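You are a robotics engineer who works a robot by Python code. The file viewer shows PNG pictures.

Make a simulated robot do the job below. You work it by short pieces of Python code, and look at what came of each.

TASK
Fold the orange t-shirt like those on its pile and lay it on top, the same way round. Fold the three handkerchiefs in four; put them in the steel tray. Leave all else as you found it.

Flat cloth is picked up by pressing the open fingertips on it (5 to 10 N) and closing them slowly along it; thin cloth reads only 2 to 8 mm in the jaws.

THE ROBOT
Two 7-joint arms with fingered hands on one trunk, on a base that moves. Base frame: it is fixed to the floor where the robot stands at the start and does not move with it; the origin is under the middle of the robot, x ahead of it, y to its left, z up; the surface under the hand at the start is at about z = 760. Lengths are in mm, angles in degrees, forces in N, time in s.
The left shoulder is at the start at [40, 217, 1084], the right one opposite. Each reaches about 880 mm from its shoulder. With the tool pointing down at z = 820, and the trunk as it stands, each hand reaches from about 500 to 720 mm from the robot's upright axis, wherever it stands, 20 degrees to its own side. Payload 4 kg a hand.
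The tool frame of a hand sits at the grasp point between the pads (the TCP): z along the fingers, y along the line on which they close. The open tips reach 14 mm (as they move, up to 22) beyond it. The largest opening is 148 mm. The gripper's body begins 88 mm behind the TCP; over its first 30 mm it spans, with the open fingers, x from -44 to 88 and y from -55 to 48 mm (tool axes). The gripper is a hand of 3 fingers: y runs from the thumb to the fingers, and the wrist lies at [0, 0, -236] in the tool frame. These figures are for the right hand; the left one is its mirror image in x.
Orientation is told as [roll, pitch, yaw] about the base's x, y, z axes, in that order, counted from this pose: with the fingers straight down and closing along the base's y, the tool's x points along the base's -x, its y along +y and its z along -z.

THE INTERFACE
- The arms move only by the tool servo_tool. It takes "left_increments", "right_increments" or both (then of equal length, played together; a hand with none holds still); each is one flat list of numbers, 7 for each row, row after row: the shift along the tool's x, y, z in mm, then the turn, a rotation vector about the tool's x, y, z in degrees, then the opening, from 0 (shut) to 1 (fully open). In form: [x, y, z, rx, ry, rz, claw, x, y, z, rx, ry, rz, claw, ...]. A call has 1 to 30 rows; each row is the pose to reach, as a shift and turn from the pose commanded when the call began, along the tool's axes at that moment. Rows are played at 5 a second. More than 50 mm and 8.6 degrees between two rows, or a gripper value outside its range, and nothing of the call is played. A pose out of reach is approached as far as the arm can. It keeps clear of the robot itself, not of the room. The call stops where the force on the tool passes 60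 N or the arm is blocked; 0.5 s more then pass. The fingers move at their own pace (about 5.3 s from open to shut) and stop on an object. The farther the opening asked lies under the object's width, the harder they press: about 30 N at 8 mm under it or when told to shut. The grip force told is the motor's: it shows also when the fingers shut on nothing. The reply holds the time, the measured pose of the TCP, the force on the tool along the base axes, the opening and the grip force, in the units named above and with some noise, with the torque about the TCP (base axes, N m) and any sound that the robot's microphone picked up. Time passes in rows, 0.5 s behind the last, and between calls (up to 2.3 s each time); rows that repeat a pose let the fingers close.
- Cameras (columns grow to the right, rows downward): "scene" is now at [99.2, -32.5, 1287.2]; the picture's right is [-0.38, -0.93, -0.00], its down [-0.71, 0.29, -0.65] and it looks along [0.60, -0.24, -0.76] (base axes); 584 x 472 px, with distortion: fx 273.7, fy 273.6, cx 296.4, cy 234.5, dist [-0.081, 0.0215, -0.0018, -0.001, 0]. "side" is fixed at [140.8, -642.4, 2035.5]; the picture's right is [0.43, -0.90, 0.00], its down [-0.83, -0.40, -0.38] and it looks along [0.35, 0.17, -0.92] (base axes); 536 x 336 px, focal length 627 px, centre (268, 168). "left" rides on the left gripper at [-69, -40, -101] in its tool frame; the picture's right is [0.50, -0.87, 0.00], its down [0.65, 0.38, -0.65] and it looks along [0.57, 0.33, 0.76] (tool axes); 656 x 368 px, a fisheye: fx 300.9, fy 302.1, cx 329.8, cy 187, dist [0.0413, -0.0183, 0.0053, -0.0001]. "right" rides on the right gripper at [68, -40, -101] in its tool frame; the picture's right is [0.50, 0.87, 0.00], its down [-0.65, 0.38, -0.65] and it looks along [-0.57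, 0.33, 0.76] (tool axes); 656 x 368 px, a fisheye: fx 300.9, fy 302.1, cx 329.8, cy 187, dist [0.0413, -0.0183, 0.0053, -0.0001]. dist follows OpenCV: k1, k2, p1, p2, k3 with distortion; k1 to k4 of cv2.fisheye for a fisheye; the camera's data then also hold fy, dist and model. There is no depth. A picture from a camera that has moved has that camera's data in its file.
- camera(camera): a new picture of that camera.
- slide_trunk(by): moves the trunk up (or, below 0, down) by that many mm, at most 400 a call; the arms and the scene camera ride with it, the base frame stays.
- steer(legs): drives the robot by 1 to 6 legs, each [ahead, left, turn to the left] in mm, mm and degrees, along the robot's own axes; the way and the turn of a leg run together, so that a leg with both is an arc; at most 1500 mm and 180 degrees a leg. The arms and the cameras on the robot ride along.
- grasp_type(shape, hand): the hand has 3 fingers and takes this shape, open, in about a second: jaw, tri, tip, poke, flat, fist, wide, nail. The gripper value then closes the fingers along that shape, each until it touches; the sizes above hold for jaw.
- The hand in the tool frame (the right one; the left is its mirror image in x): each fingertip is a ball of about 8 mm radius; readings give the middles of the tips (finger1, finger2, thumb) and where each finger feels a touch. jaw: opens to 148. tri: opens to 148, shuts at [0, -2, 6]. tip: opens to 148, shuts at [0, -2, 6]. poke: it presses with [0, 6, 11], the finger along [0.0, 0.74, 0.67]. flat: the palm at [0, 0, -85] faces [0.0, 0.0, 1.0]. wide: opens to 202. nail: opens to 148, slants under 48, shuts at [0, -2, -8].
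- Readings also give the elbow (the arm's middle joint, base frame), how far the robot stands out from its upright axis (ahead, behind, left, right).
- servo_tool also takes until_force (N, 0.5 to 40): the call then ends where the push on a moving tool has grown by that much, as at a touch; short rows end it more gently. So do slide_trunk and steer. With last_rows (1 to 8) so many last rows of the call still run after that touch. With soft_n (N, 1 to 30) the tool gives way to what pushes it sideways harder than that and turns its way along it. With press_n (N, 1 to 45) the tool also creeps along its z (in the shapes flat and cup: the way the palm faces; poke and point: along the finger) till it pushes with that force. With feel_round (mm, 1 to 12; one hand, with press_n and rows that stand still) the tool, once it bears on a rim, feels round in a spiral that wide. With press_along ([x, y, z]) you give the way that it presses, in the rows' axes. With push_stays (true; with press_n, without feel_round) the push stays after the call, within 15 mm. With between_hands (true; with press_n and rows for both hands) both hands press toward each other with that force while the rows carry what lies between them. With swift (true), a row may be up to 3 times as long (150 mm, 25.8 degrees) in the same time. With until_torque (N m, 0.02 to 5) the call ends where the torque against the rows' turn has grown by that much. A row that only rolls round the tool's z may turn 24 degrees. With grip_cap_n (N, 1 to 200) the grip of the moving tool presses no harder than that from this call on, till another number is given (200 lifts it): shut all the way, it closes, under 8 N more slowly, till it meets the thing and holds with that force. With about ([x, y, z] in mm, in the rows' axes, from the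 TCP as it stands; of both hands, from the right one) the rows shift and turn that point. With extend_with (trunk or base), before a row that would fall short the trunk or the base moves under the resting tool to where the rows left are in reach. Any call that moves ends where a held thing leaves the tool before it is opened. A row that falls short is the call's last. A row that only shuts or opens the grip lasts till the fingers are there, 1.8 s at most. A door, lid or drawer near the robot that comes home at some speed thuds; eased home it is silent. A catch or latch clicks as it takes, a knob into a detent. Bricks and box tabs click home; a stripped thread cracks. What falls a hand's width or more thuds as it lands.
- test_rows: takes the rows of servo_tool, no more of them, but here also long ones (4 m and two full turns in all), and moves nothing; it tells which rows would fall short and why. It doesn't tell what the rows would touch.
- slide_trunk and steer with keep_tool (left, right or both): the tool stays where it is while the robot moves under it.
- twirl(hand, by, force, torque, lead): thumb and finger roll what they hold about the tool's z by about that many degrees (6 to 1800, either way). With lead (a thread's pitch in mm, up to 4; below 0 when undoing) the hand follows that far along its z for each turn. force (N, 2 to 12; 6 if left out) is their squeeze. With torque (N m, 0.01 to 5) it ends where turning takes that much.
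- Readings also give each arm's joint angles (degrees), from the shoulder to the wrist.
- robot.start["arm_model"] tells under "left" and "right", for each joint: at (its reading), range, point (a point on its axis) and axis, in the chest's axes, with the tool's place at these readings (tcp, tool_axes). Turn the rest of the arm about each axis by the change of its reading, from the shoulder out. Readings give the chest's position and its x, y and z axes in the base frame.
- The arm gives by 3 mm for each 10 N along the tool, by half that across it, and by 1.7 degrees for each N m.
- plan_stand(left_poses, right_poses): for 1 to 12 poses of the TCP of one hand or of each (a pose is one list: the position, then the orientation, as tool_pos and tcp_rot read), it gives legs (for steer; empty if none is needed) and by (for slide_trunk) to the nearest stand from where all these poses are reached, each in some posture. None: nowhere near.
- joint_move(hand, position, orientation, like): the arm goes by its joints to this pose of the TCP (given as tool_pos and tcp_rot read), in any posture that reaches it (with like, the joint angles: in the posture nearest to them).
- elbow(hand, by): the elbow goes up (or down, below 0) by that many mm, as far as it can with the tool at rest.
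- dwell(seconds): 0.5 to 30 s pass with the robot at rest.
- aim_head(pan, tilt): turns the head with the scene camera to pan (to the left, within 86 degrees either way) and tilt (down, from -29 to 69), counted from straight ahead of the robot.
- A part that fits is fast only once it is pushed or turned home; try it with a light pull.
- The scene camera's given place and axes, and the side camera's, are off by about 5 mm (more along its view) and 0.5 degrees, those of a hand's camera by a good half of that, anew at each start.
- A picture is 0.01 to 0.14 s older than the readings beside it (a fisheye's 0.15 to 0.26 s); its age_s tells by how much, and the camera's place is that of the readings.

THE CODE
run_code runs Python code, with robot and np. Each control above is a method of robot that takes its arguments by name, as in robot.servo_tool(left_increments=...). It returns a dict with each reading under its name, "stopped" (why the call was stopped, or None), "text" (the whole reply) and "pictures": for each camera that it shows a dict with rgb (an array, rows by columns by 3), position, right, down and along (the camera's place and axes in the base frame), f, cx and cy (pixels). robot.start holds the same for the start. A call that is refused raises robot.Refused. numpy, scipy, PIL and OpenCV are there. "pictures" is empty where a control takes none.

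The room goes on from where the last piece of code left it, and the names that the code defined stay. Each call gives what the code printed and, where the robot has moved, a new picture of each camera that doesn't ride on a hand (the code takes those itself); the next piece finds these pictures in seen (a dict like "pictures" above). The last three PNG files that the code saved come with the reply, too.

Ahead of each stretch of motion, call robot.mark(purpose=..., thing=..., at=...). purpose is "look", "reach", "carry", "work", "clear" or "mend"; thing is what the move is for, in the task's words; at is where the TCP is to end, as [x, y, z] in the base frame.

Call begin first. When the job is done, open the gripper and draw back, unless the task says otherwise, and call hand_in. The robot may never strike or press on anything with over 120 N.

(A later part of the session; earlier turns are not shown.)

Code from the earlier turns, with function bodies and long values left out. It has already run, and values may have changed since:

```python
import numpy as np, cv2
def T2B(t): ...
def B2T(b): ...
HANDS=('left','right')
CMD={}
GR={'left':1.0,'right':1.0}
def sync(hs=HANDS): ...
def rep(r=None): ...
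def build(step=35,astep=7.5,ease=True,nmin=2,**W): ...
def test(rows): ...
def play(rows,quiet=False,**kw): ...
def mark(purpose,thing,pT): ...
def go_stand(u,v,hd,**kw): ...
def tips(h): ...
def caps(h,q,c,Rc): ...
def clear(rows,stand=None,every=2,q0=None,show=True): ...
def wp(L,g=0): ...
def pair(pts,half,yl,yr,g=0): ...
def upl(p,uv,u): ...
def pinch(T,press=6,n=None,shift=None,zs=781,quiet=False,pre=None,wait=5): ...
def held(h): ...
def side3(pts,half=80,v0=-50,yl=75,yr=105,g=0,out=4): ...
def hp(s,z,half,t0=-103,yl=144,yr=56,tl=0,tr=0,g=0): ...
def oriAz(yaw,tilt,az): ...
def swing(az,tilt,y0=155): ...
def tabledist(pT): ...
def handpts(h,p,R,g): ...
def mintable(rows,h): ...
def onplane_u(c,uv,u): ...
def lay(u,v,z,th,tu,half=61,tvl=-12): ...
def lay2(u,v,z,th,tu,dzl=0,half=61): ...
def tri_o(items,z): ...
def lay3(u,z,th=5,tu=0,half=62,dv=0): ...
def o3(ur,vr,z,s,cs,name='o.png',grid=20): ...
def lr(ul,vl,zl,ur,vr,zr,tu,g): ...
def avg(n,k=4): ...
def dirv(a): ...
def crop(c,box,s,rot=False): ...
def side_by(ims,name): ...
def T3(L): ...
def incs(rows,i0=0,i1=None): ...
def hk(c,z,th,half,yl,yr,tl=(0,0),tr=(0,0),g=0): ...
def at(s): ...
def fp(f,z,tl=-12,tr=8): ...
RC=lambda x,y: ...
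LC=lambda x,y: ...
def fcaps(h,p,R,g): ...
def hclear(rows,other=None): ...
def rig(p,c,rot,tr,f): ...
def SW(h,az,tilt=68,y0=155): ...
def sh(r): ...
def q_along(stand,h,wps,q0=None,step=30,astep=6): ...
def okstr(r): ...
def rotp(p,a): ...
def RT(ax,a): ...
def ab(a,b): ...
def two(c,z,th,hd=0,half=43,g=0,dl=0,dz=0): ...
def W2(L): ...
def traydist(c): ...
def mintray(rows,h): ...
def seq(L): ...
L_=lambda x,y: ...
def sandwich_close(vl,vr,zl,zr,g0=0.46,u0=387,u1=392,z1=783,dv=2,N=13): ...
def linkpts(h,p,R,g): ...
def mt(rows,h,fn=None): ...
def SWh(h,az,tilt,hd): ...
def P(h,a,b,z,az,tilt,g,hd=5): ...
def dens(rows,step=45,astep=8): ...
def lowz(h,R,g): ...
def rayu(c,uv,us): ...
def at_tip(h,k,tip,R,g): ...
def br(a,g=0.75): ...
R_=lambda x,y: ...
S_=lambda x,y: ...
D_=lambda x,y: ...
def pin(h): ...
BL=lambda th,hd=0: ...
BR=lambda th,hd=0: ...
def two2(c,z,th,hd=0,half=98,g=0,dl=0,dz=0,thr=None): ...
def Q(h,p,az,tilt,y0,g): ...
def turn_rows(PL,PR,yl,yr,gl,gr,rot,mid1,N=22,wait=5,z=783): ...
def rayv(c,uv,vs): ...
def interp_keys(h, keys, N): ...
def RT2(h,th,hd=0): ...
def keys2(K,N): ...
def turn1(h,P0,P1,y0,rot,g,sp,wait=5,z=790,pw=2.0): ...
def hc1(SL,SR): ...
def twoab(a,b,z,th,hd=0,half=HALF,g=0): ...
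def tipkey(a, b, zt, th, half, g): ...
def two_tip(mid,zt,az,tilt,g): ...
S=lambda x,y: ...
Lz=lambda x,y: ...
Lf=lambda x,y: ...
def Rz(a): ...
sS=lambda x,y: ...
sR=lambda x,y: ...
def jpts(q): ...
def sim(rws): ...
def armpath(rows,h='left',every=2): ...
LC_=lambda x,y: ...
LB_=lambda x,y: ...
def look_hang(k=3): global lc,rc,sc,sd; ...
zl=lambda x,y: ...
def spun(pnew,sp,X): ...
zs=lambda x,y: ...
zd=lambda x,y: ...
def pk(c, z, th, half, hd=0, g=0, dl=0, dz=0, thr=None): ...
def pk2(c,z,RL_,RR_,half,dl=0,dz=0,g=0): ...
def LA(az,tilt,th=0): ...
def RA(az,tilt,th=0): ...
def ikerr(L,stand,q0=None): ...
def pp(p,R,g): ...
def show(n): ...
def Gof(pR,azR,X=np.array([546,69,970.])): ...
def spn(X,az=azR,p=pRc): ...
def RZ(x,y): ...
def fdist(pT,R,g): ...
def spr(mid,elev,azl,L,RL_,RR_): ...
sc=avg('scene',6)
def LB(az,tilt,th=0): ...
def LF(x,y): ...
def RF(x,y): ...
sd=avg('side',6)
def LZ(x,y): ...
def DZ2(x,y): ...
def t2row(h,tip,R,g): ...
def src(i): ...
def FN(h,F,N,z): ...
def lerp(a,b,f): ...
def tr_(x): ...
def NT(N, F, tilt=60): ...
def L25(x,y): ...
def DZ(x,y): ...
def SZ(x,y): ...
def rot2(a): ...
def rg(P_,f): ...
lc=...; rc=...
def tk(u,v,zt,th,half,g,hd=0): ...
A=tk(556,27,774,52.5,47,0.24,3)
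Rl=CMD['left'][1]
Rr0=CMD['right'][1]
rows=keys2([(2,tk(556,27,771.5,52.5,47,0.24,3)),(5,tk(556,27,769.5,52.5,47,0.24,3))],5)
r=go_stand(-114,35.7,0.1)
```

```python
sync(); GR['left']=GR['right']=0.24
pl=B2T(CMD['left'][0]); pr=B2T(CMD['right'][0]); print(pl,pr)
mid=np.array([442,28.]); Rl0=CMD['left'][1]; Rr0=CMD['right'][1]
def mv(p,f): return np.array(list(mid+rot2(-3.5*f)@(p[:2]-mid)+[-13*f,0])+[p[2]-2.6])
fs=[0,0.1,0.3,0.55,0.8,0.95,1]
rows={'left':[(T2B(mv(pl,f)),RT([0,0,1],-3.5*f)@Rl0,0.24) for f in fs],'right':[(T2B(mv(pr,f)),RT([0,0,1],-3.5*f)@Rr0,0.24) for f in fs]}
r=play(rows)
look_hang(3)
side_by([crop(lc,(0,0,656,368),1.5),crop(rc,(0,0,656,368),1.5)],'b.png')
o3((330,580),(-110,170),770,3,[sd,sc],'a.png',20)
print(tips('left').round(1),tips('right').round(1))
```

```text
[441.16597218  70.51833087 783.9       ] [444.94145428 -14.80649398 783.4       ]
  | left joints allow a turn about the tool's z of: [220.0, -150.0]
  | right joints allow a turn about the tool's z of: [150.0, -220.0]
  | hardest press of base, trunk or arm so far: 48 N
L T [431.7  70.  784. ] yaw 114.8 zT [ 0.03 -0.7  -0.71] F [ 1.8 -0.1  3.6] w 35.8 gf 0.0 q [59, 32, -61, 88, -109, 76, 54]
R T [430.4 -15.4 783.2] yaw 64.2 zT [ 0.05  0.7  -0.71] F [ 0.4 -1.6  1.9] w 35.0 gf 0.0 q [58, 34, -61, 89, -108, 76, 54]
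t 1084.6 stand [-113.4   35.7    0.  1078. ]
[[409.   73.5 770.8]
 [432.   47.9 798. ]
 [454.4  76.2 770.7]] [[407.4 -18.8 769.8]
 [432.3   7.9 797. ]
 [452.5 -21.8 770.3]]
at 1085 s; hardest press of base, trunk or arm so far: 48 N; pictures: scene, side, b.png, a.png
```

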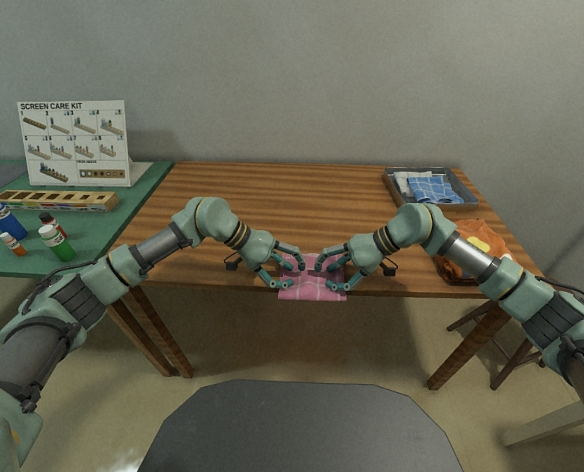

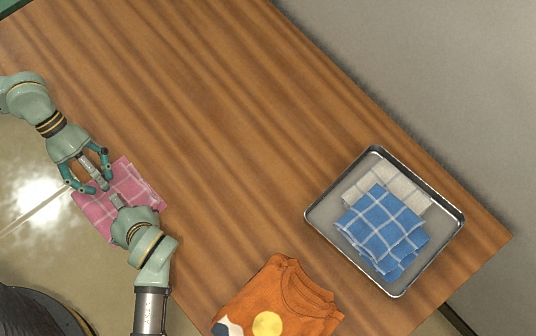

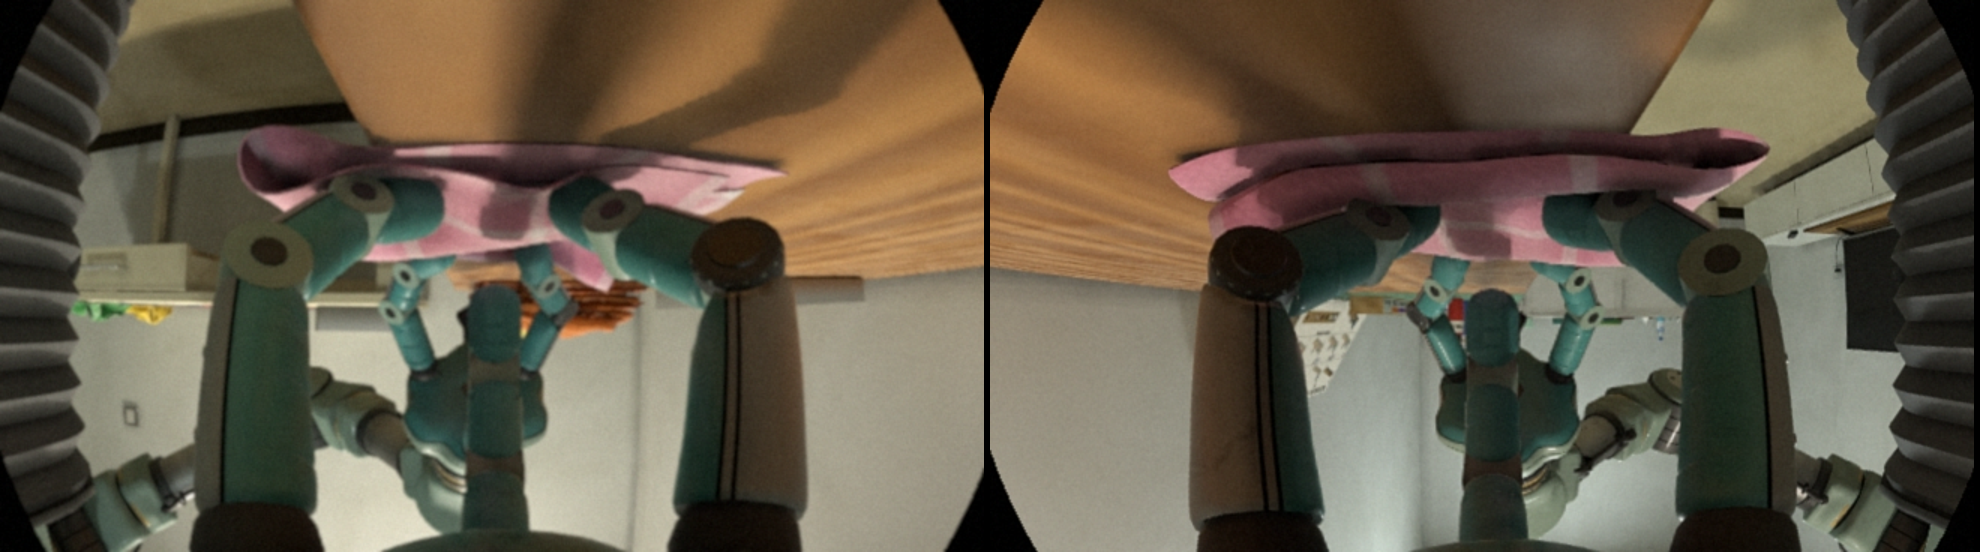

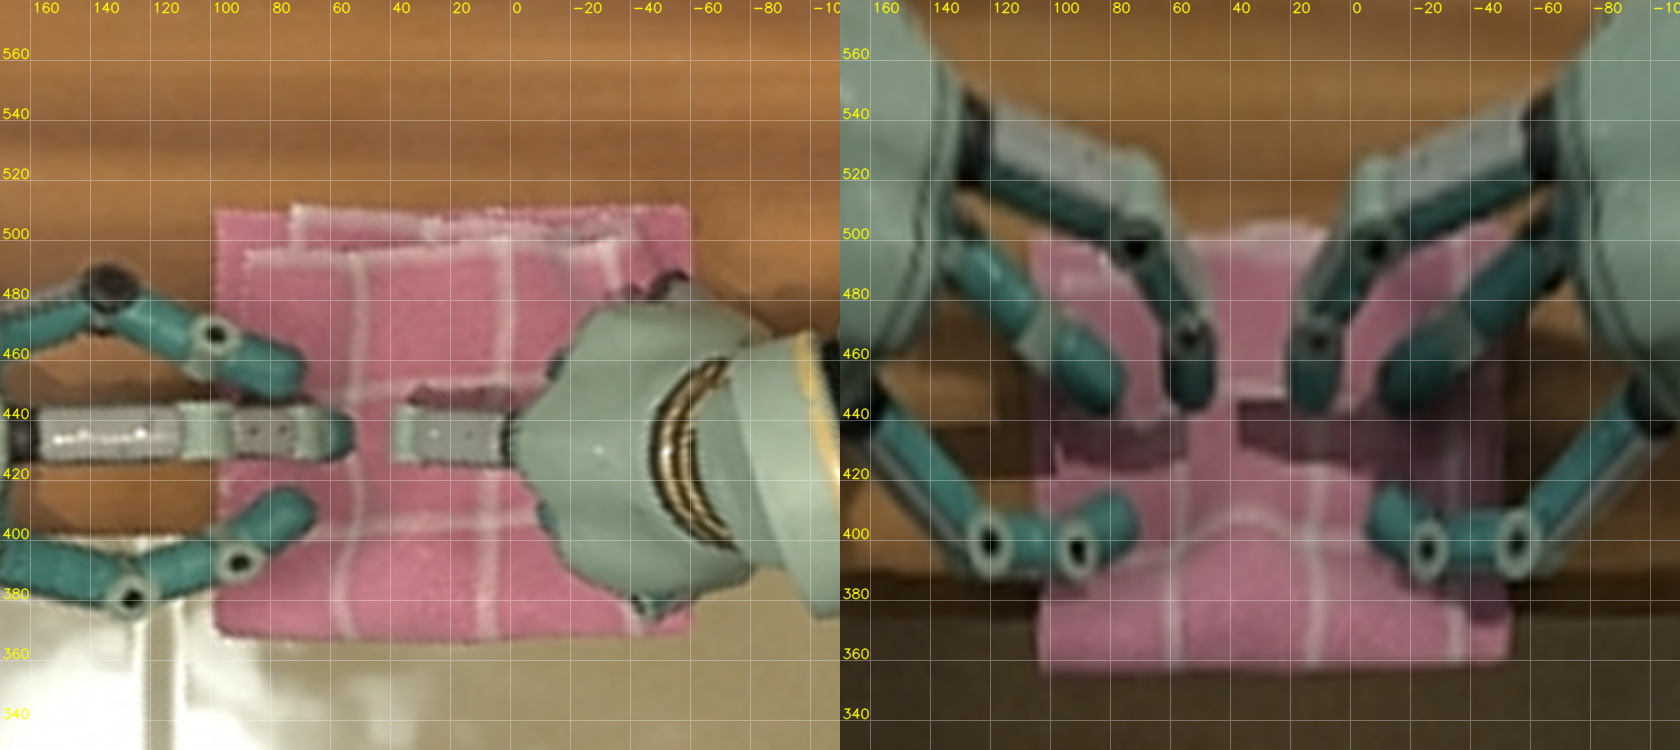

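```python
sync(); GR['left']=GR['right']=0.24
vc=22
L=[tk(406,26,798,48,52,0.3),tk(362,24,800,30,62,0.42),tk(338,vc,768,12,68,0.5),tk(350,vc,735,0,68,0.53)]
rows=build(step=16,astep=6,**W2(L))
print(len(rows['left'])); hc=hclear(rows); clear(rows); print(mt(rows,'left',tabledist)); armpath(rows,every=5)
def clothd(c):
    du=max(363-c[0],0,c[0]-512); dv=max(-57-c[1],0,c[1]-103); dz=max(747-c[2],0,c[2]-788); return np.sqrt(du*du+dv*dv+dz*dz)
print(mt(rows,'left',clothd))
for i in range(1,len(rows['left']),2): print(i,[linkpts('left',*rows['left'][i])[k][0].round().tolist() for k in ('t0','t1','t2')])
if test(rows) and hc>4:
    mark('reach','pink handkerchief',[392,70,783])
    r=play(rows)
    look_hang(2); lc=avg('left',3); rc=avg('right',3)
    side_by([br(crop(lc,(230,0,470,220),4),0.7),br(crop(rc,(190,0,430,220),4),0.7)],'b.png')
    o3((330,580),(-110,170),770,3,[sd,sc],'a.png',20)
```

```text
13
hand clearance (19, 12, 2, 4)
clearance (42, 0, 'palm', 'palm') ik err 0.2 {'left': [28, 42, -53, 126, -163, 46, 68], 'right': [29, 49, -55, 125, -159, 39, 73]}
t1:8 t1:19 t1:29 t1:33 t1:37 t1:44 t1:49 t1:53 t0:54 t0:50 t0:43 t0:35 t0:32
elbow/wrist [([216, 422, 925], [421, 236, 957], np.float64(0.0)), ([180, 470, 922], [329, 242, 985], np.float64(0.0)), ([106, 493, 864], [228, 245, 906], np.float64(0.0)), ([64, 467, 812], [221, 245, 876], np.float64(0.1))]
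[  23.   39.  -46.  126. -160.   50.   60.]
d0:-10 t1:-8 t1:1 t1:5 t1:6 t1:6 t1:3 t1:9 t1:16 t1:17 t1:12 t0:7 t0:4
1 [[456.0, 78.0, 789.0], [408.0, 76.0, 787.0], [432.0, 47.0, 817.0]]
3 [[455.0, 83.0, 809.0], [400.0, 80.0, 801.0], [424.0, 47.0, 839.0]]
5 [[430.0, 88.0, 824.0], [368.0, 85.0, 802.0], [388.0, 46.0, 851.0]]
7 [[409.0, 92.0, 826.0], [346.0, 88.0, 789.0], [357.0, 45.0, 847.0]]
9 [[397.0, 94.0, 818.0], [338.0, 90.0, 766.0], [339.0, 44.0, 829.0]]
11 [[399.0, 94.0, 803.0], [347.0, 90.0, 741.0], [337.0, 42.0, 805.0]]
test 13 rows: every row is in reach
  | left joints allow a turn about the tool's z of: [240.0, -170.0]
  | right joints allow a turn about the tool's z of: [180.0, -250.0]
  | hardest press of base, trunk or arm so far: 48 N
L T [357.4  80.2 778.2] yaw 116.1 zT [ 0.58 -0.7  -0.41] F [ 0.7 -1.   0.1] w 77.2 gf 0.0 q [30, 44, -56, 126, -164, 44, 73]
R T [357.6 -35.4 778.7] yaw 63.4 zT [ 0.58  0.7  -0.42] F [-0.5 -4.3 -3.9] w 77.4 gf 0.1 q [28, 48, -54, 126, -159, 41, 71]
t 1087.9 stand [-113.4   35.7    0.  1078. ]
at 1088 s; hardest press of base, trunk or arm so far: 48 N; pictures: scene, side, b.png, a.png
```

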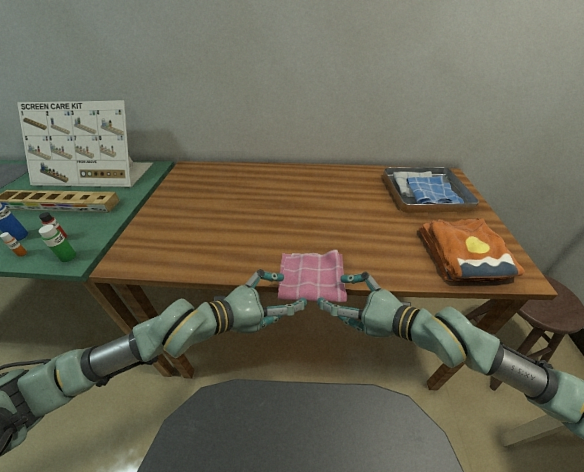

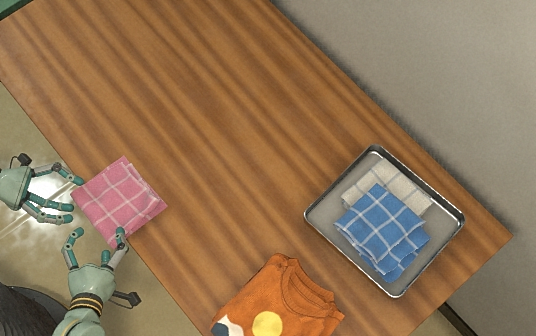

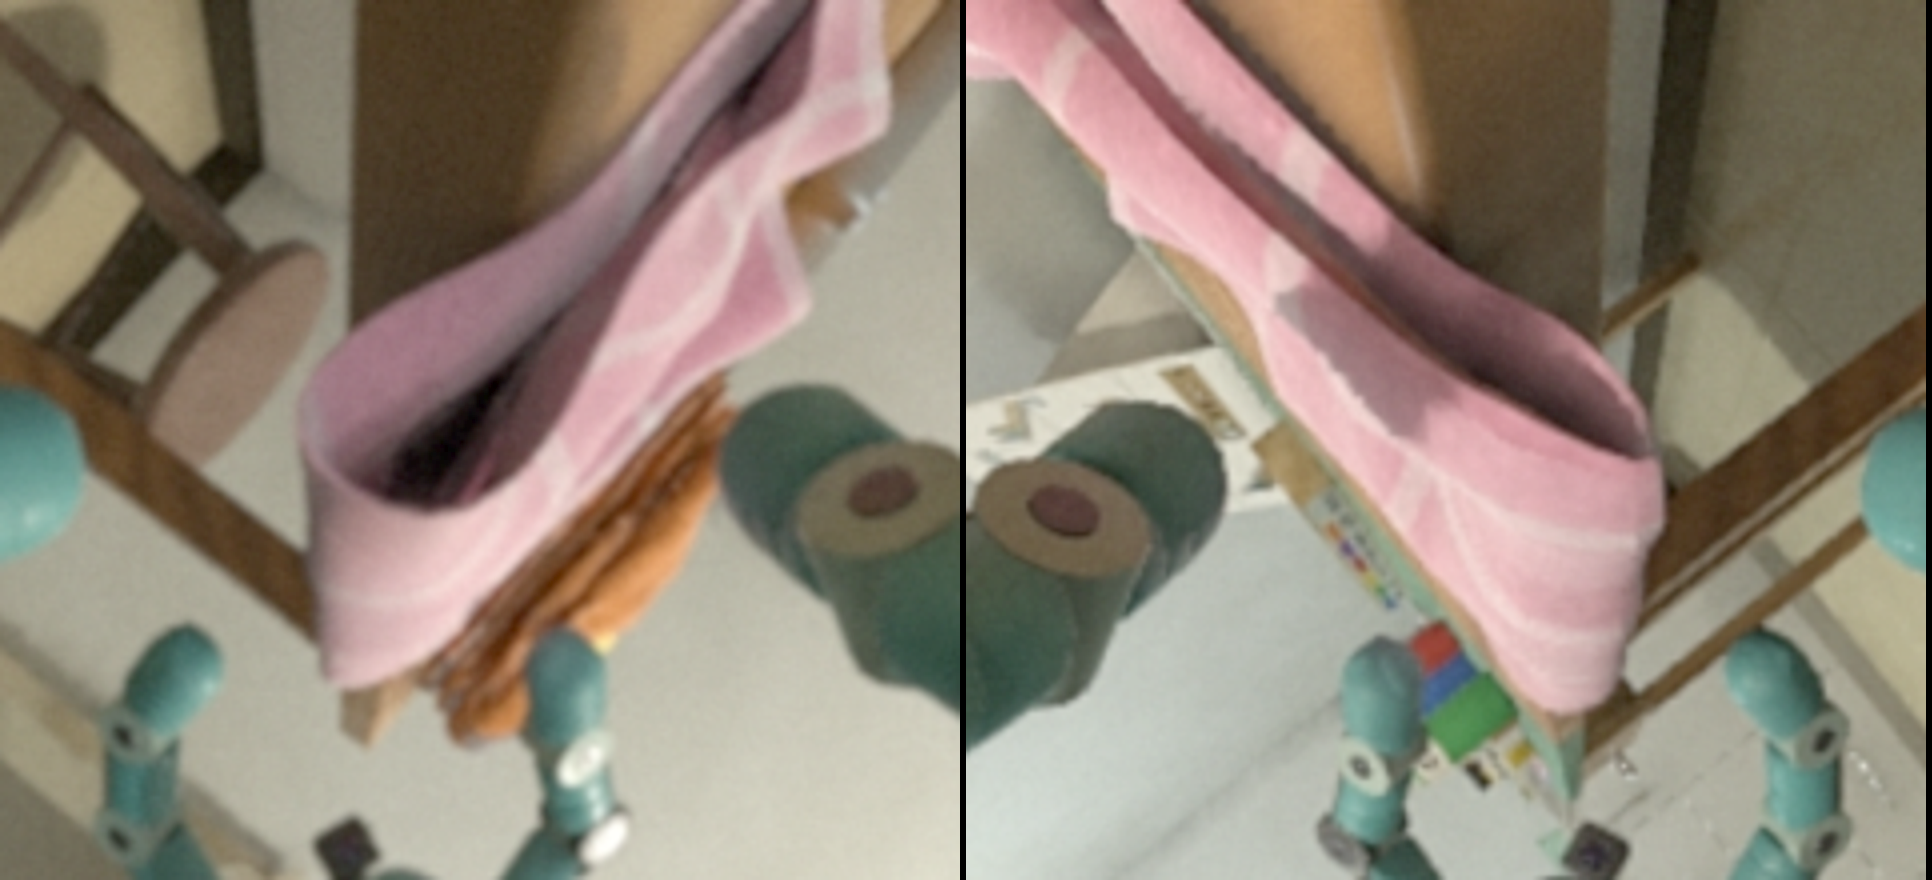

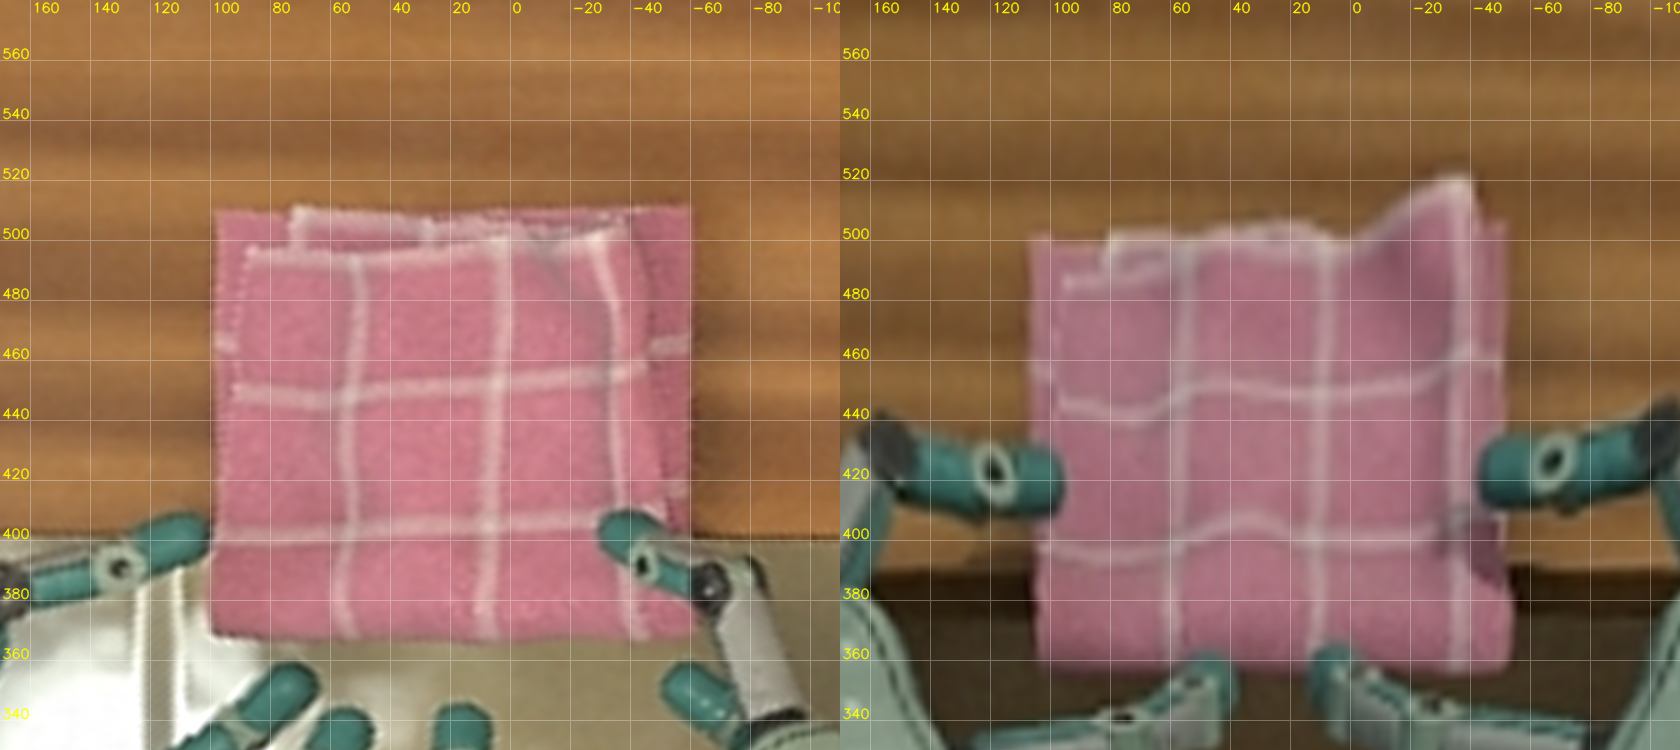

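```python
for xy in [(340,345),(305,400),(420,290)]: print('L',rayv(lc,(230+xy[0]/4-.5,xy[1]/4-.5),(101,60)))
for xy in [(1560,330),(1645,420)]: print('R',rayv(rc,(190+(xy[0]-966)/4-.5,xy[1]/4-.5),(-55,-20)))
sync(); GR['left']=GR['right']=0.53
K=[(3,tk(386,vc,734,0,66,0.53)),(4,tk(388,vc,736,0,64,0.52)),(7,tk(388,vc,746,0,57,0.41)),(10,tk(388,vc,758,0,51,0.29)),(18,two((392,vc),783,0,0,48,0))]
rows=keys2(K,21)
hcs=[round(hc1(a,b)) for a,b in zip(rows['left'],rows['right'])]; print(hcs); print(mt(rows,'left',tabledist))
if min(hcs)>=4 and test(rows):
    r=play(rows)
    look_hang(2); lc=avg('left',3); rc=avg('right',3)
    side_by([br(crop(lc,(200,20,460,270),3.6),0.7),br(crop(rc,(200,20,460,270),3.6),0.7)],'b.png')
    o3((330,580),(-110,170),770,3,[sd,sc],'a.png',20)
    print(tips('left').round(),tips('right').round())
```

```text
L [[377.0, 101.0, 755.0], [391.0, 60.0, 744.0]]
L [[371.0, 101.0, 756.0], [382.0, 60.0, 745.0]]
L [[386.0, 101.0, 758.0], [404.0, 60.0, 747.0]]
R [[381.0, -55.0, 755.0], [394.0, -20.0, 746.0]]
R [[369.0, -55.0, 755.0], [378.0, -20.0, 745.0]]
[18, 17, 15, 13, 14, 15, 15, 18, 20, 22, 26, 30, 35, 39, 43, 45, 48, 50, 50, 50, 50]
t0:30 t1:18 t1:6 t1:4 t1:4 t1:4 t1:4 t1:4 t1:4 t1:4 t1:3 t1:3 t1:3 t1:3 t1:3 t1:4 t1:5 t1:7 t1:7 t1:7 t1:7
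test 21 rows: every row is in reach
  | left_mean force: [0.25, -3.34, 0.19]
  | right_mean force: [-1.81, -1.83, -4.35]
  | left joints allow a turn about the tool's z of: [250.0, -170.0]
  | right joints allow a turn about the tool's z of: [180.0, -260.0]
  | hardest press of base, trunk or arm so far: 48 N
L T [392.8  69.7 782.8] yaw 117.2 zT [ 0.59 -0.7  -0.41] F [ 1.6 -2.9  0.2] w 13.6 gf 30.0 q [32, 39, -53, 120, -159, 46, 66]
R T [392.3 -24.8 783.4] yaw 63.1 zT [ 0.59  0.7  -0.41] F [-1.  -2.5 -4.4] w 12.0 gf 30.6 q [33, 45, -55, 121, -155, 40, 68]
t 1094.3 stand [-113.4   35.7    0.  1078.1]
[[391.  71. 773.]
 [393.  64. 787.]
 [400.  71. 785.]] [[390. -26. 772.]
 [393. -19. 788.]
 [399. -26. 785.]]
at 1094 s; hardest press of base, trunk or arm so far: 48 N; pictures: scene, side, b.png, a.png
```

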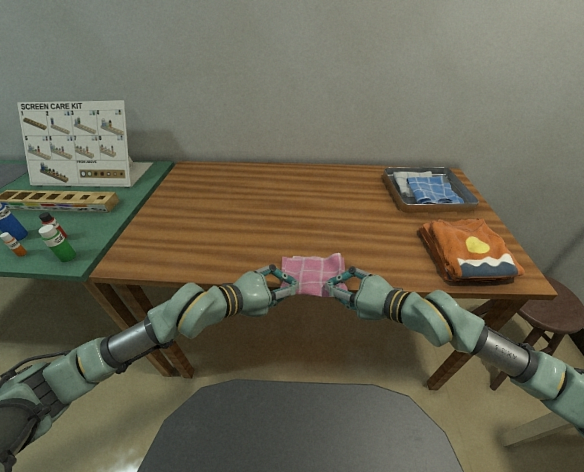

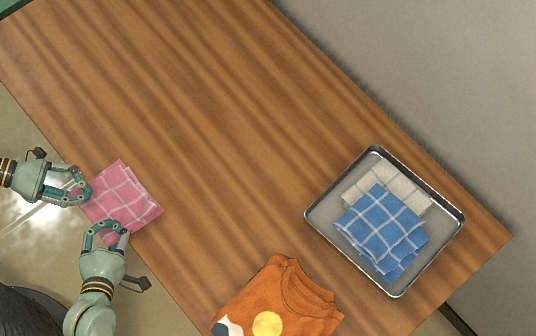

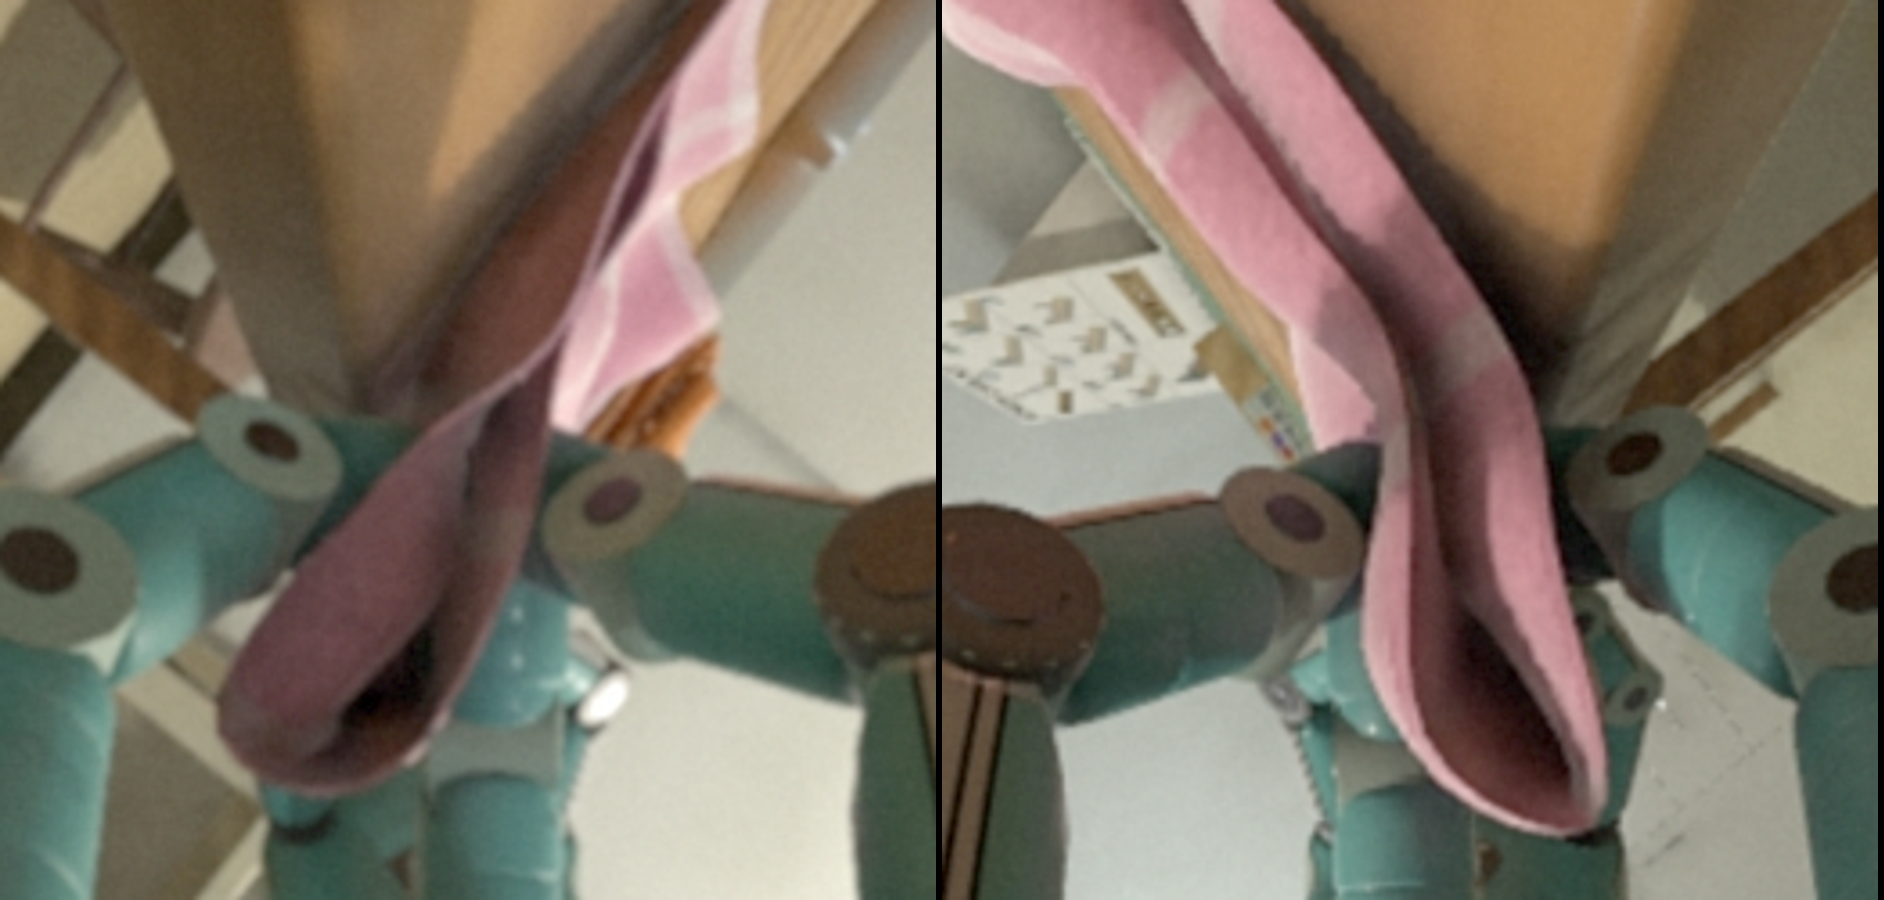

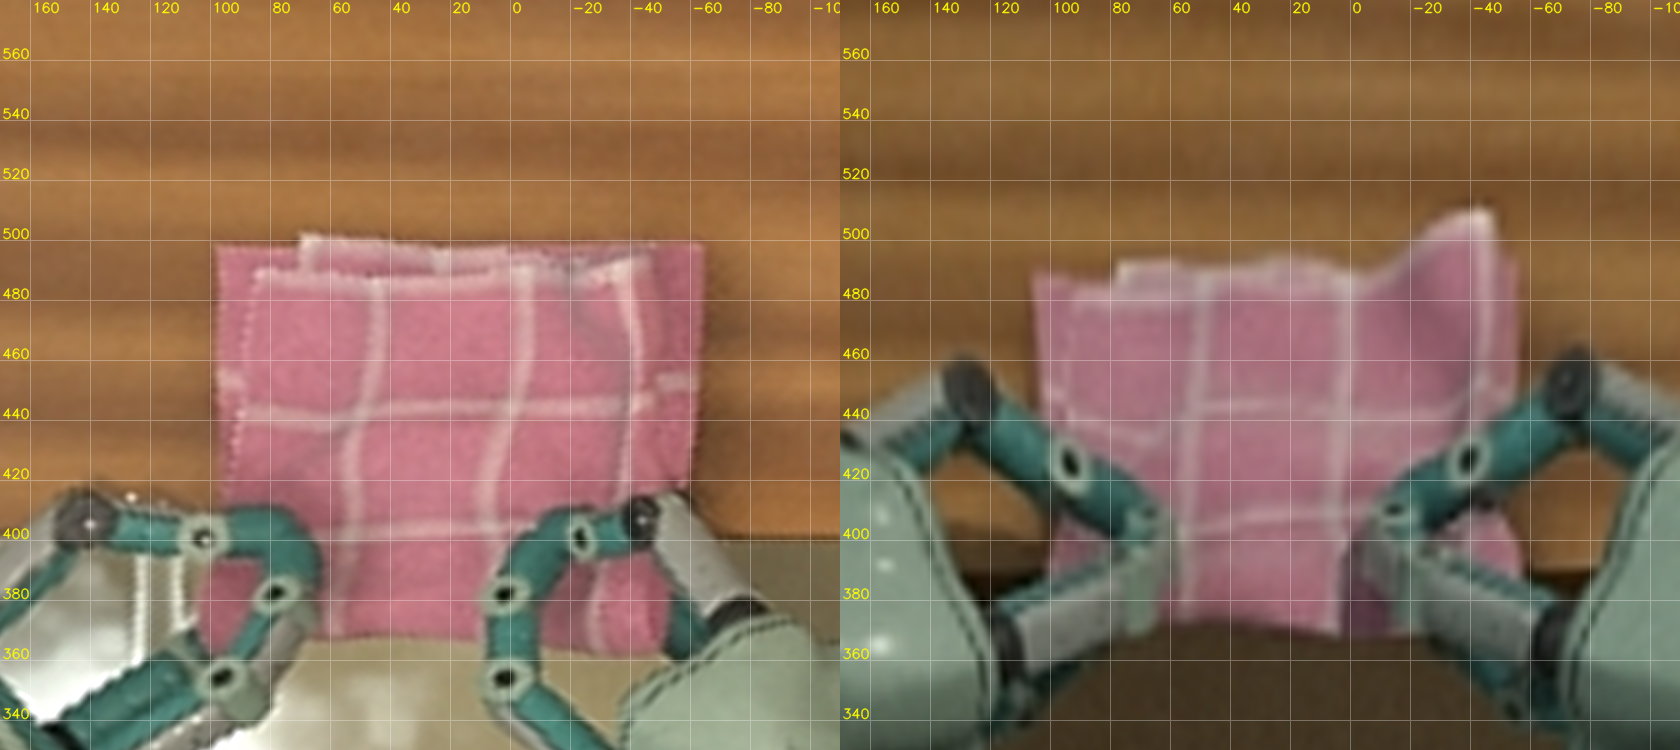

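```python
sync(); GR['left']=GR['right']=0
rows=build(step=18,astep=5,**W2([two((393,22),820,-2,0,47.5),two((404,24),876,-5,0,47.5),two((446,28),945,-6,0,47.5)]))
print(len(rows['left'])); clear(rows); armpath(rows,every=5); armpath(rows,'right',every=5)
if test(rows):
    mark('carry','pink handkerchief',[700,-345,945])
    r=play(rows,quiet=True); rep(r)
    lc=avg('left',2); rc=avg('right',2); sc=avg('scene',2); sd=avg('side',2)
    side_by([crop(lc,(0,0,656,368),1.5),crop(rc,(0,0,656,368),1.5)],'b.png')
    side_by([br(crop(sc,(230,170,400,290),5)),br(crop(sd,(30,90,200,250),4.5))],'a.png')
```

```text
12
clearance (49, 0, 'palm', 'palm') ik err 0.1 {'left': [53, 39, -50, 121, -149, 58, 63], 'right': [55, 43, -53, 121, -145, 53, 65]}
elbow/wrist [([103, 464, 834], [253, 234, 884], np.float64(0.0)), ([133, 470, 865], [256, 236, 954], np.float64(0.4)), ([174, 467, 910], [294, 240, 1022], np.float64(0.4)), ([177, 466, 913], [298, 240, 1026], np.float64(0.1))]
[  53.   39.  -50.  121. -149.   58.   63.]
elbow/wrist [([94, -418, 859], [253, -190, 884], np.float64(0.1)), ([120, -423, 887], [256, -189, 954], np.float64(0.4)), ([164, -413, 928], [294, -185, 1022], np.float64(0.4)), ([167, -412, 931], [298, -184, 1026], np.float64(0.1))]
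[  54.   43.  -53.  121. -145.   53.   65.]
test 12 rows: every row is in reach
  | left joints allow a turn about the tool's z of: [280.0, -150.0]
  | right joints allow a turn about the tool's z of: [160.0, -280.0]
  | hardest press of base, trunk or arm so far: 48 N
L T [445.3  75.2 944.8] yaw 118.1 zT [ 0.62 -0.7  -0.35] F [ 1.  -3.2  0. ] w 13.6 gf 30.0 q [53, 39, -50, 123, -149, 59, 64]
R T [445.8 -20.3 944.7] yaw 61.5 zT [ 0.63  0.7  -0.34] F [-1.2 -3.2 -4.3] w 12.0 gf 29.6 q [54, 43, -51, 123, -146, 55, 65]
t 1097.3 stand [-113.4   35.7    0.  1077.7]
at 1098 s; hardest press of base, trunk or arm so far: 48 N; pictures: scene, side, b.png, a.png
```

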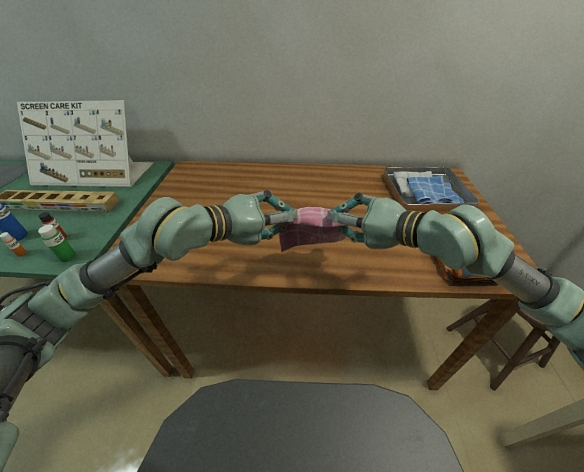

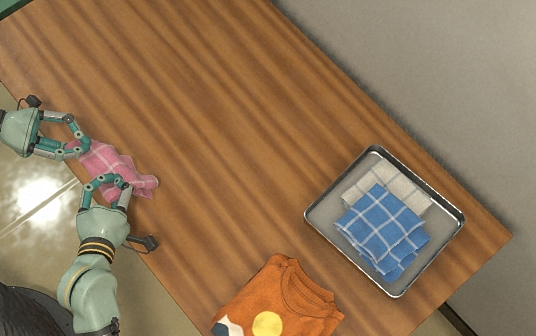

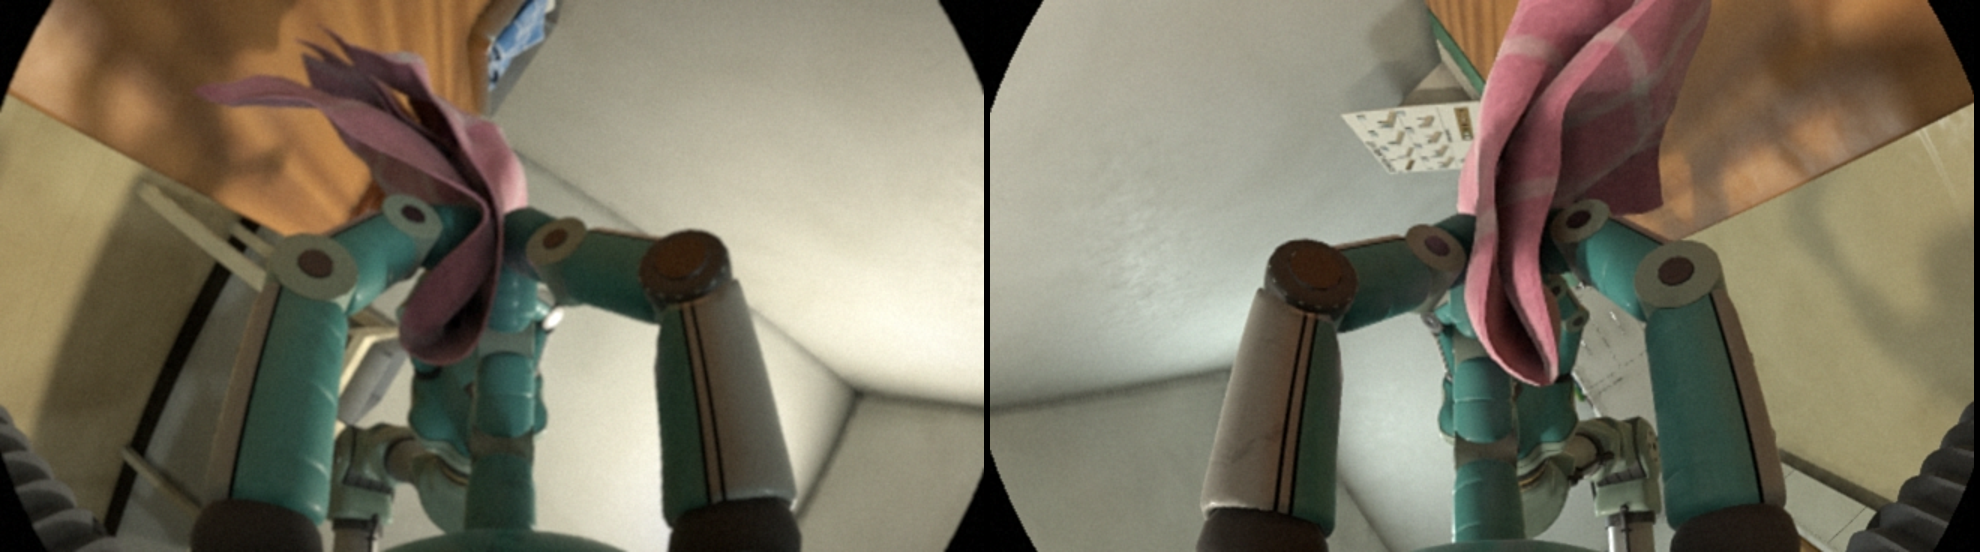

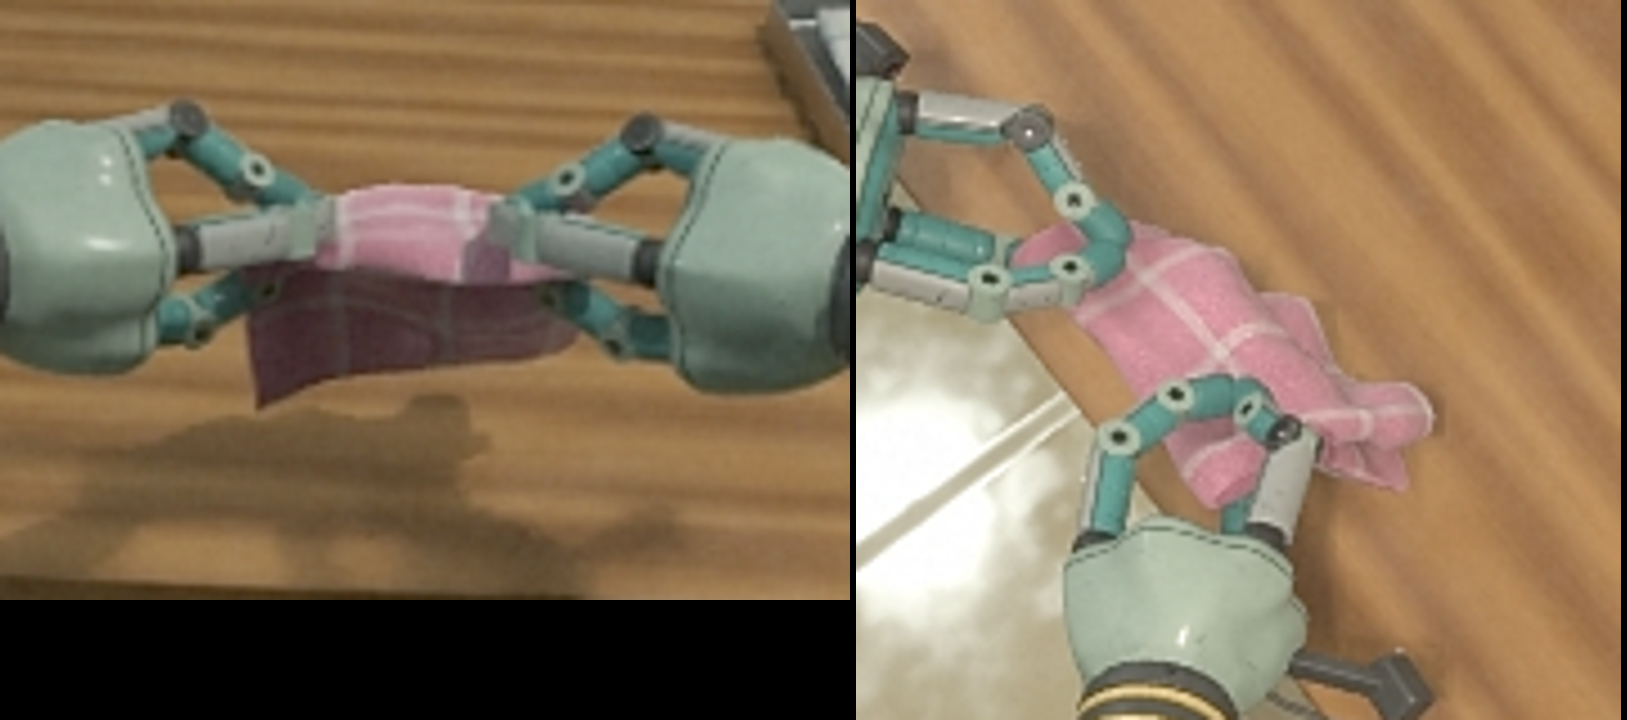

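```python
r=go_stand(141,-385,0)
look_hang(3)
side_by([crop(lc,(0,0,656,368),1.5),crop(rc,(0,0,656,368),1.5)],'b.png')
side_by([br(crop(sc,(200,90,420,260),4.5)),br(crop(sd,(260,130,480,320),4))],'a.png')
```

```text
| hardest press of base, trunk or arm so far: 48 N
L T [ 699.4 -343.5  944.8] yaw 118.4 zT [ 0.63 -0.7  -0.35] F [ 1.3 -2.9 -0.3] w 13.6 gf 30.0 q [53, 39, -50, 122, -149, 59, 64]
R T [ 700.4 -439.1  944.5] yaw 61.7 zT [ 0.62  0.7  -0.34] F [-1.1 -3.  -4.2] w 12.0 gf 30.3 q [54, 43, -51, 122, -146, 55, 65]
t 1101.4 stand [ 141.3 -384.5    0.  1077.7]
at 1102 s; hardest press of base, trunk or arm so far: 48 N; pictures: scene, side, b.png, a.png
```

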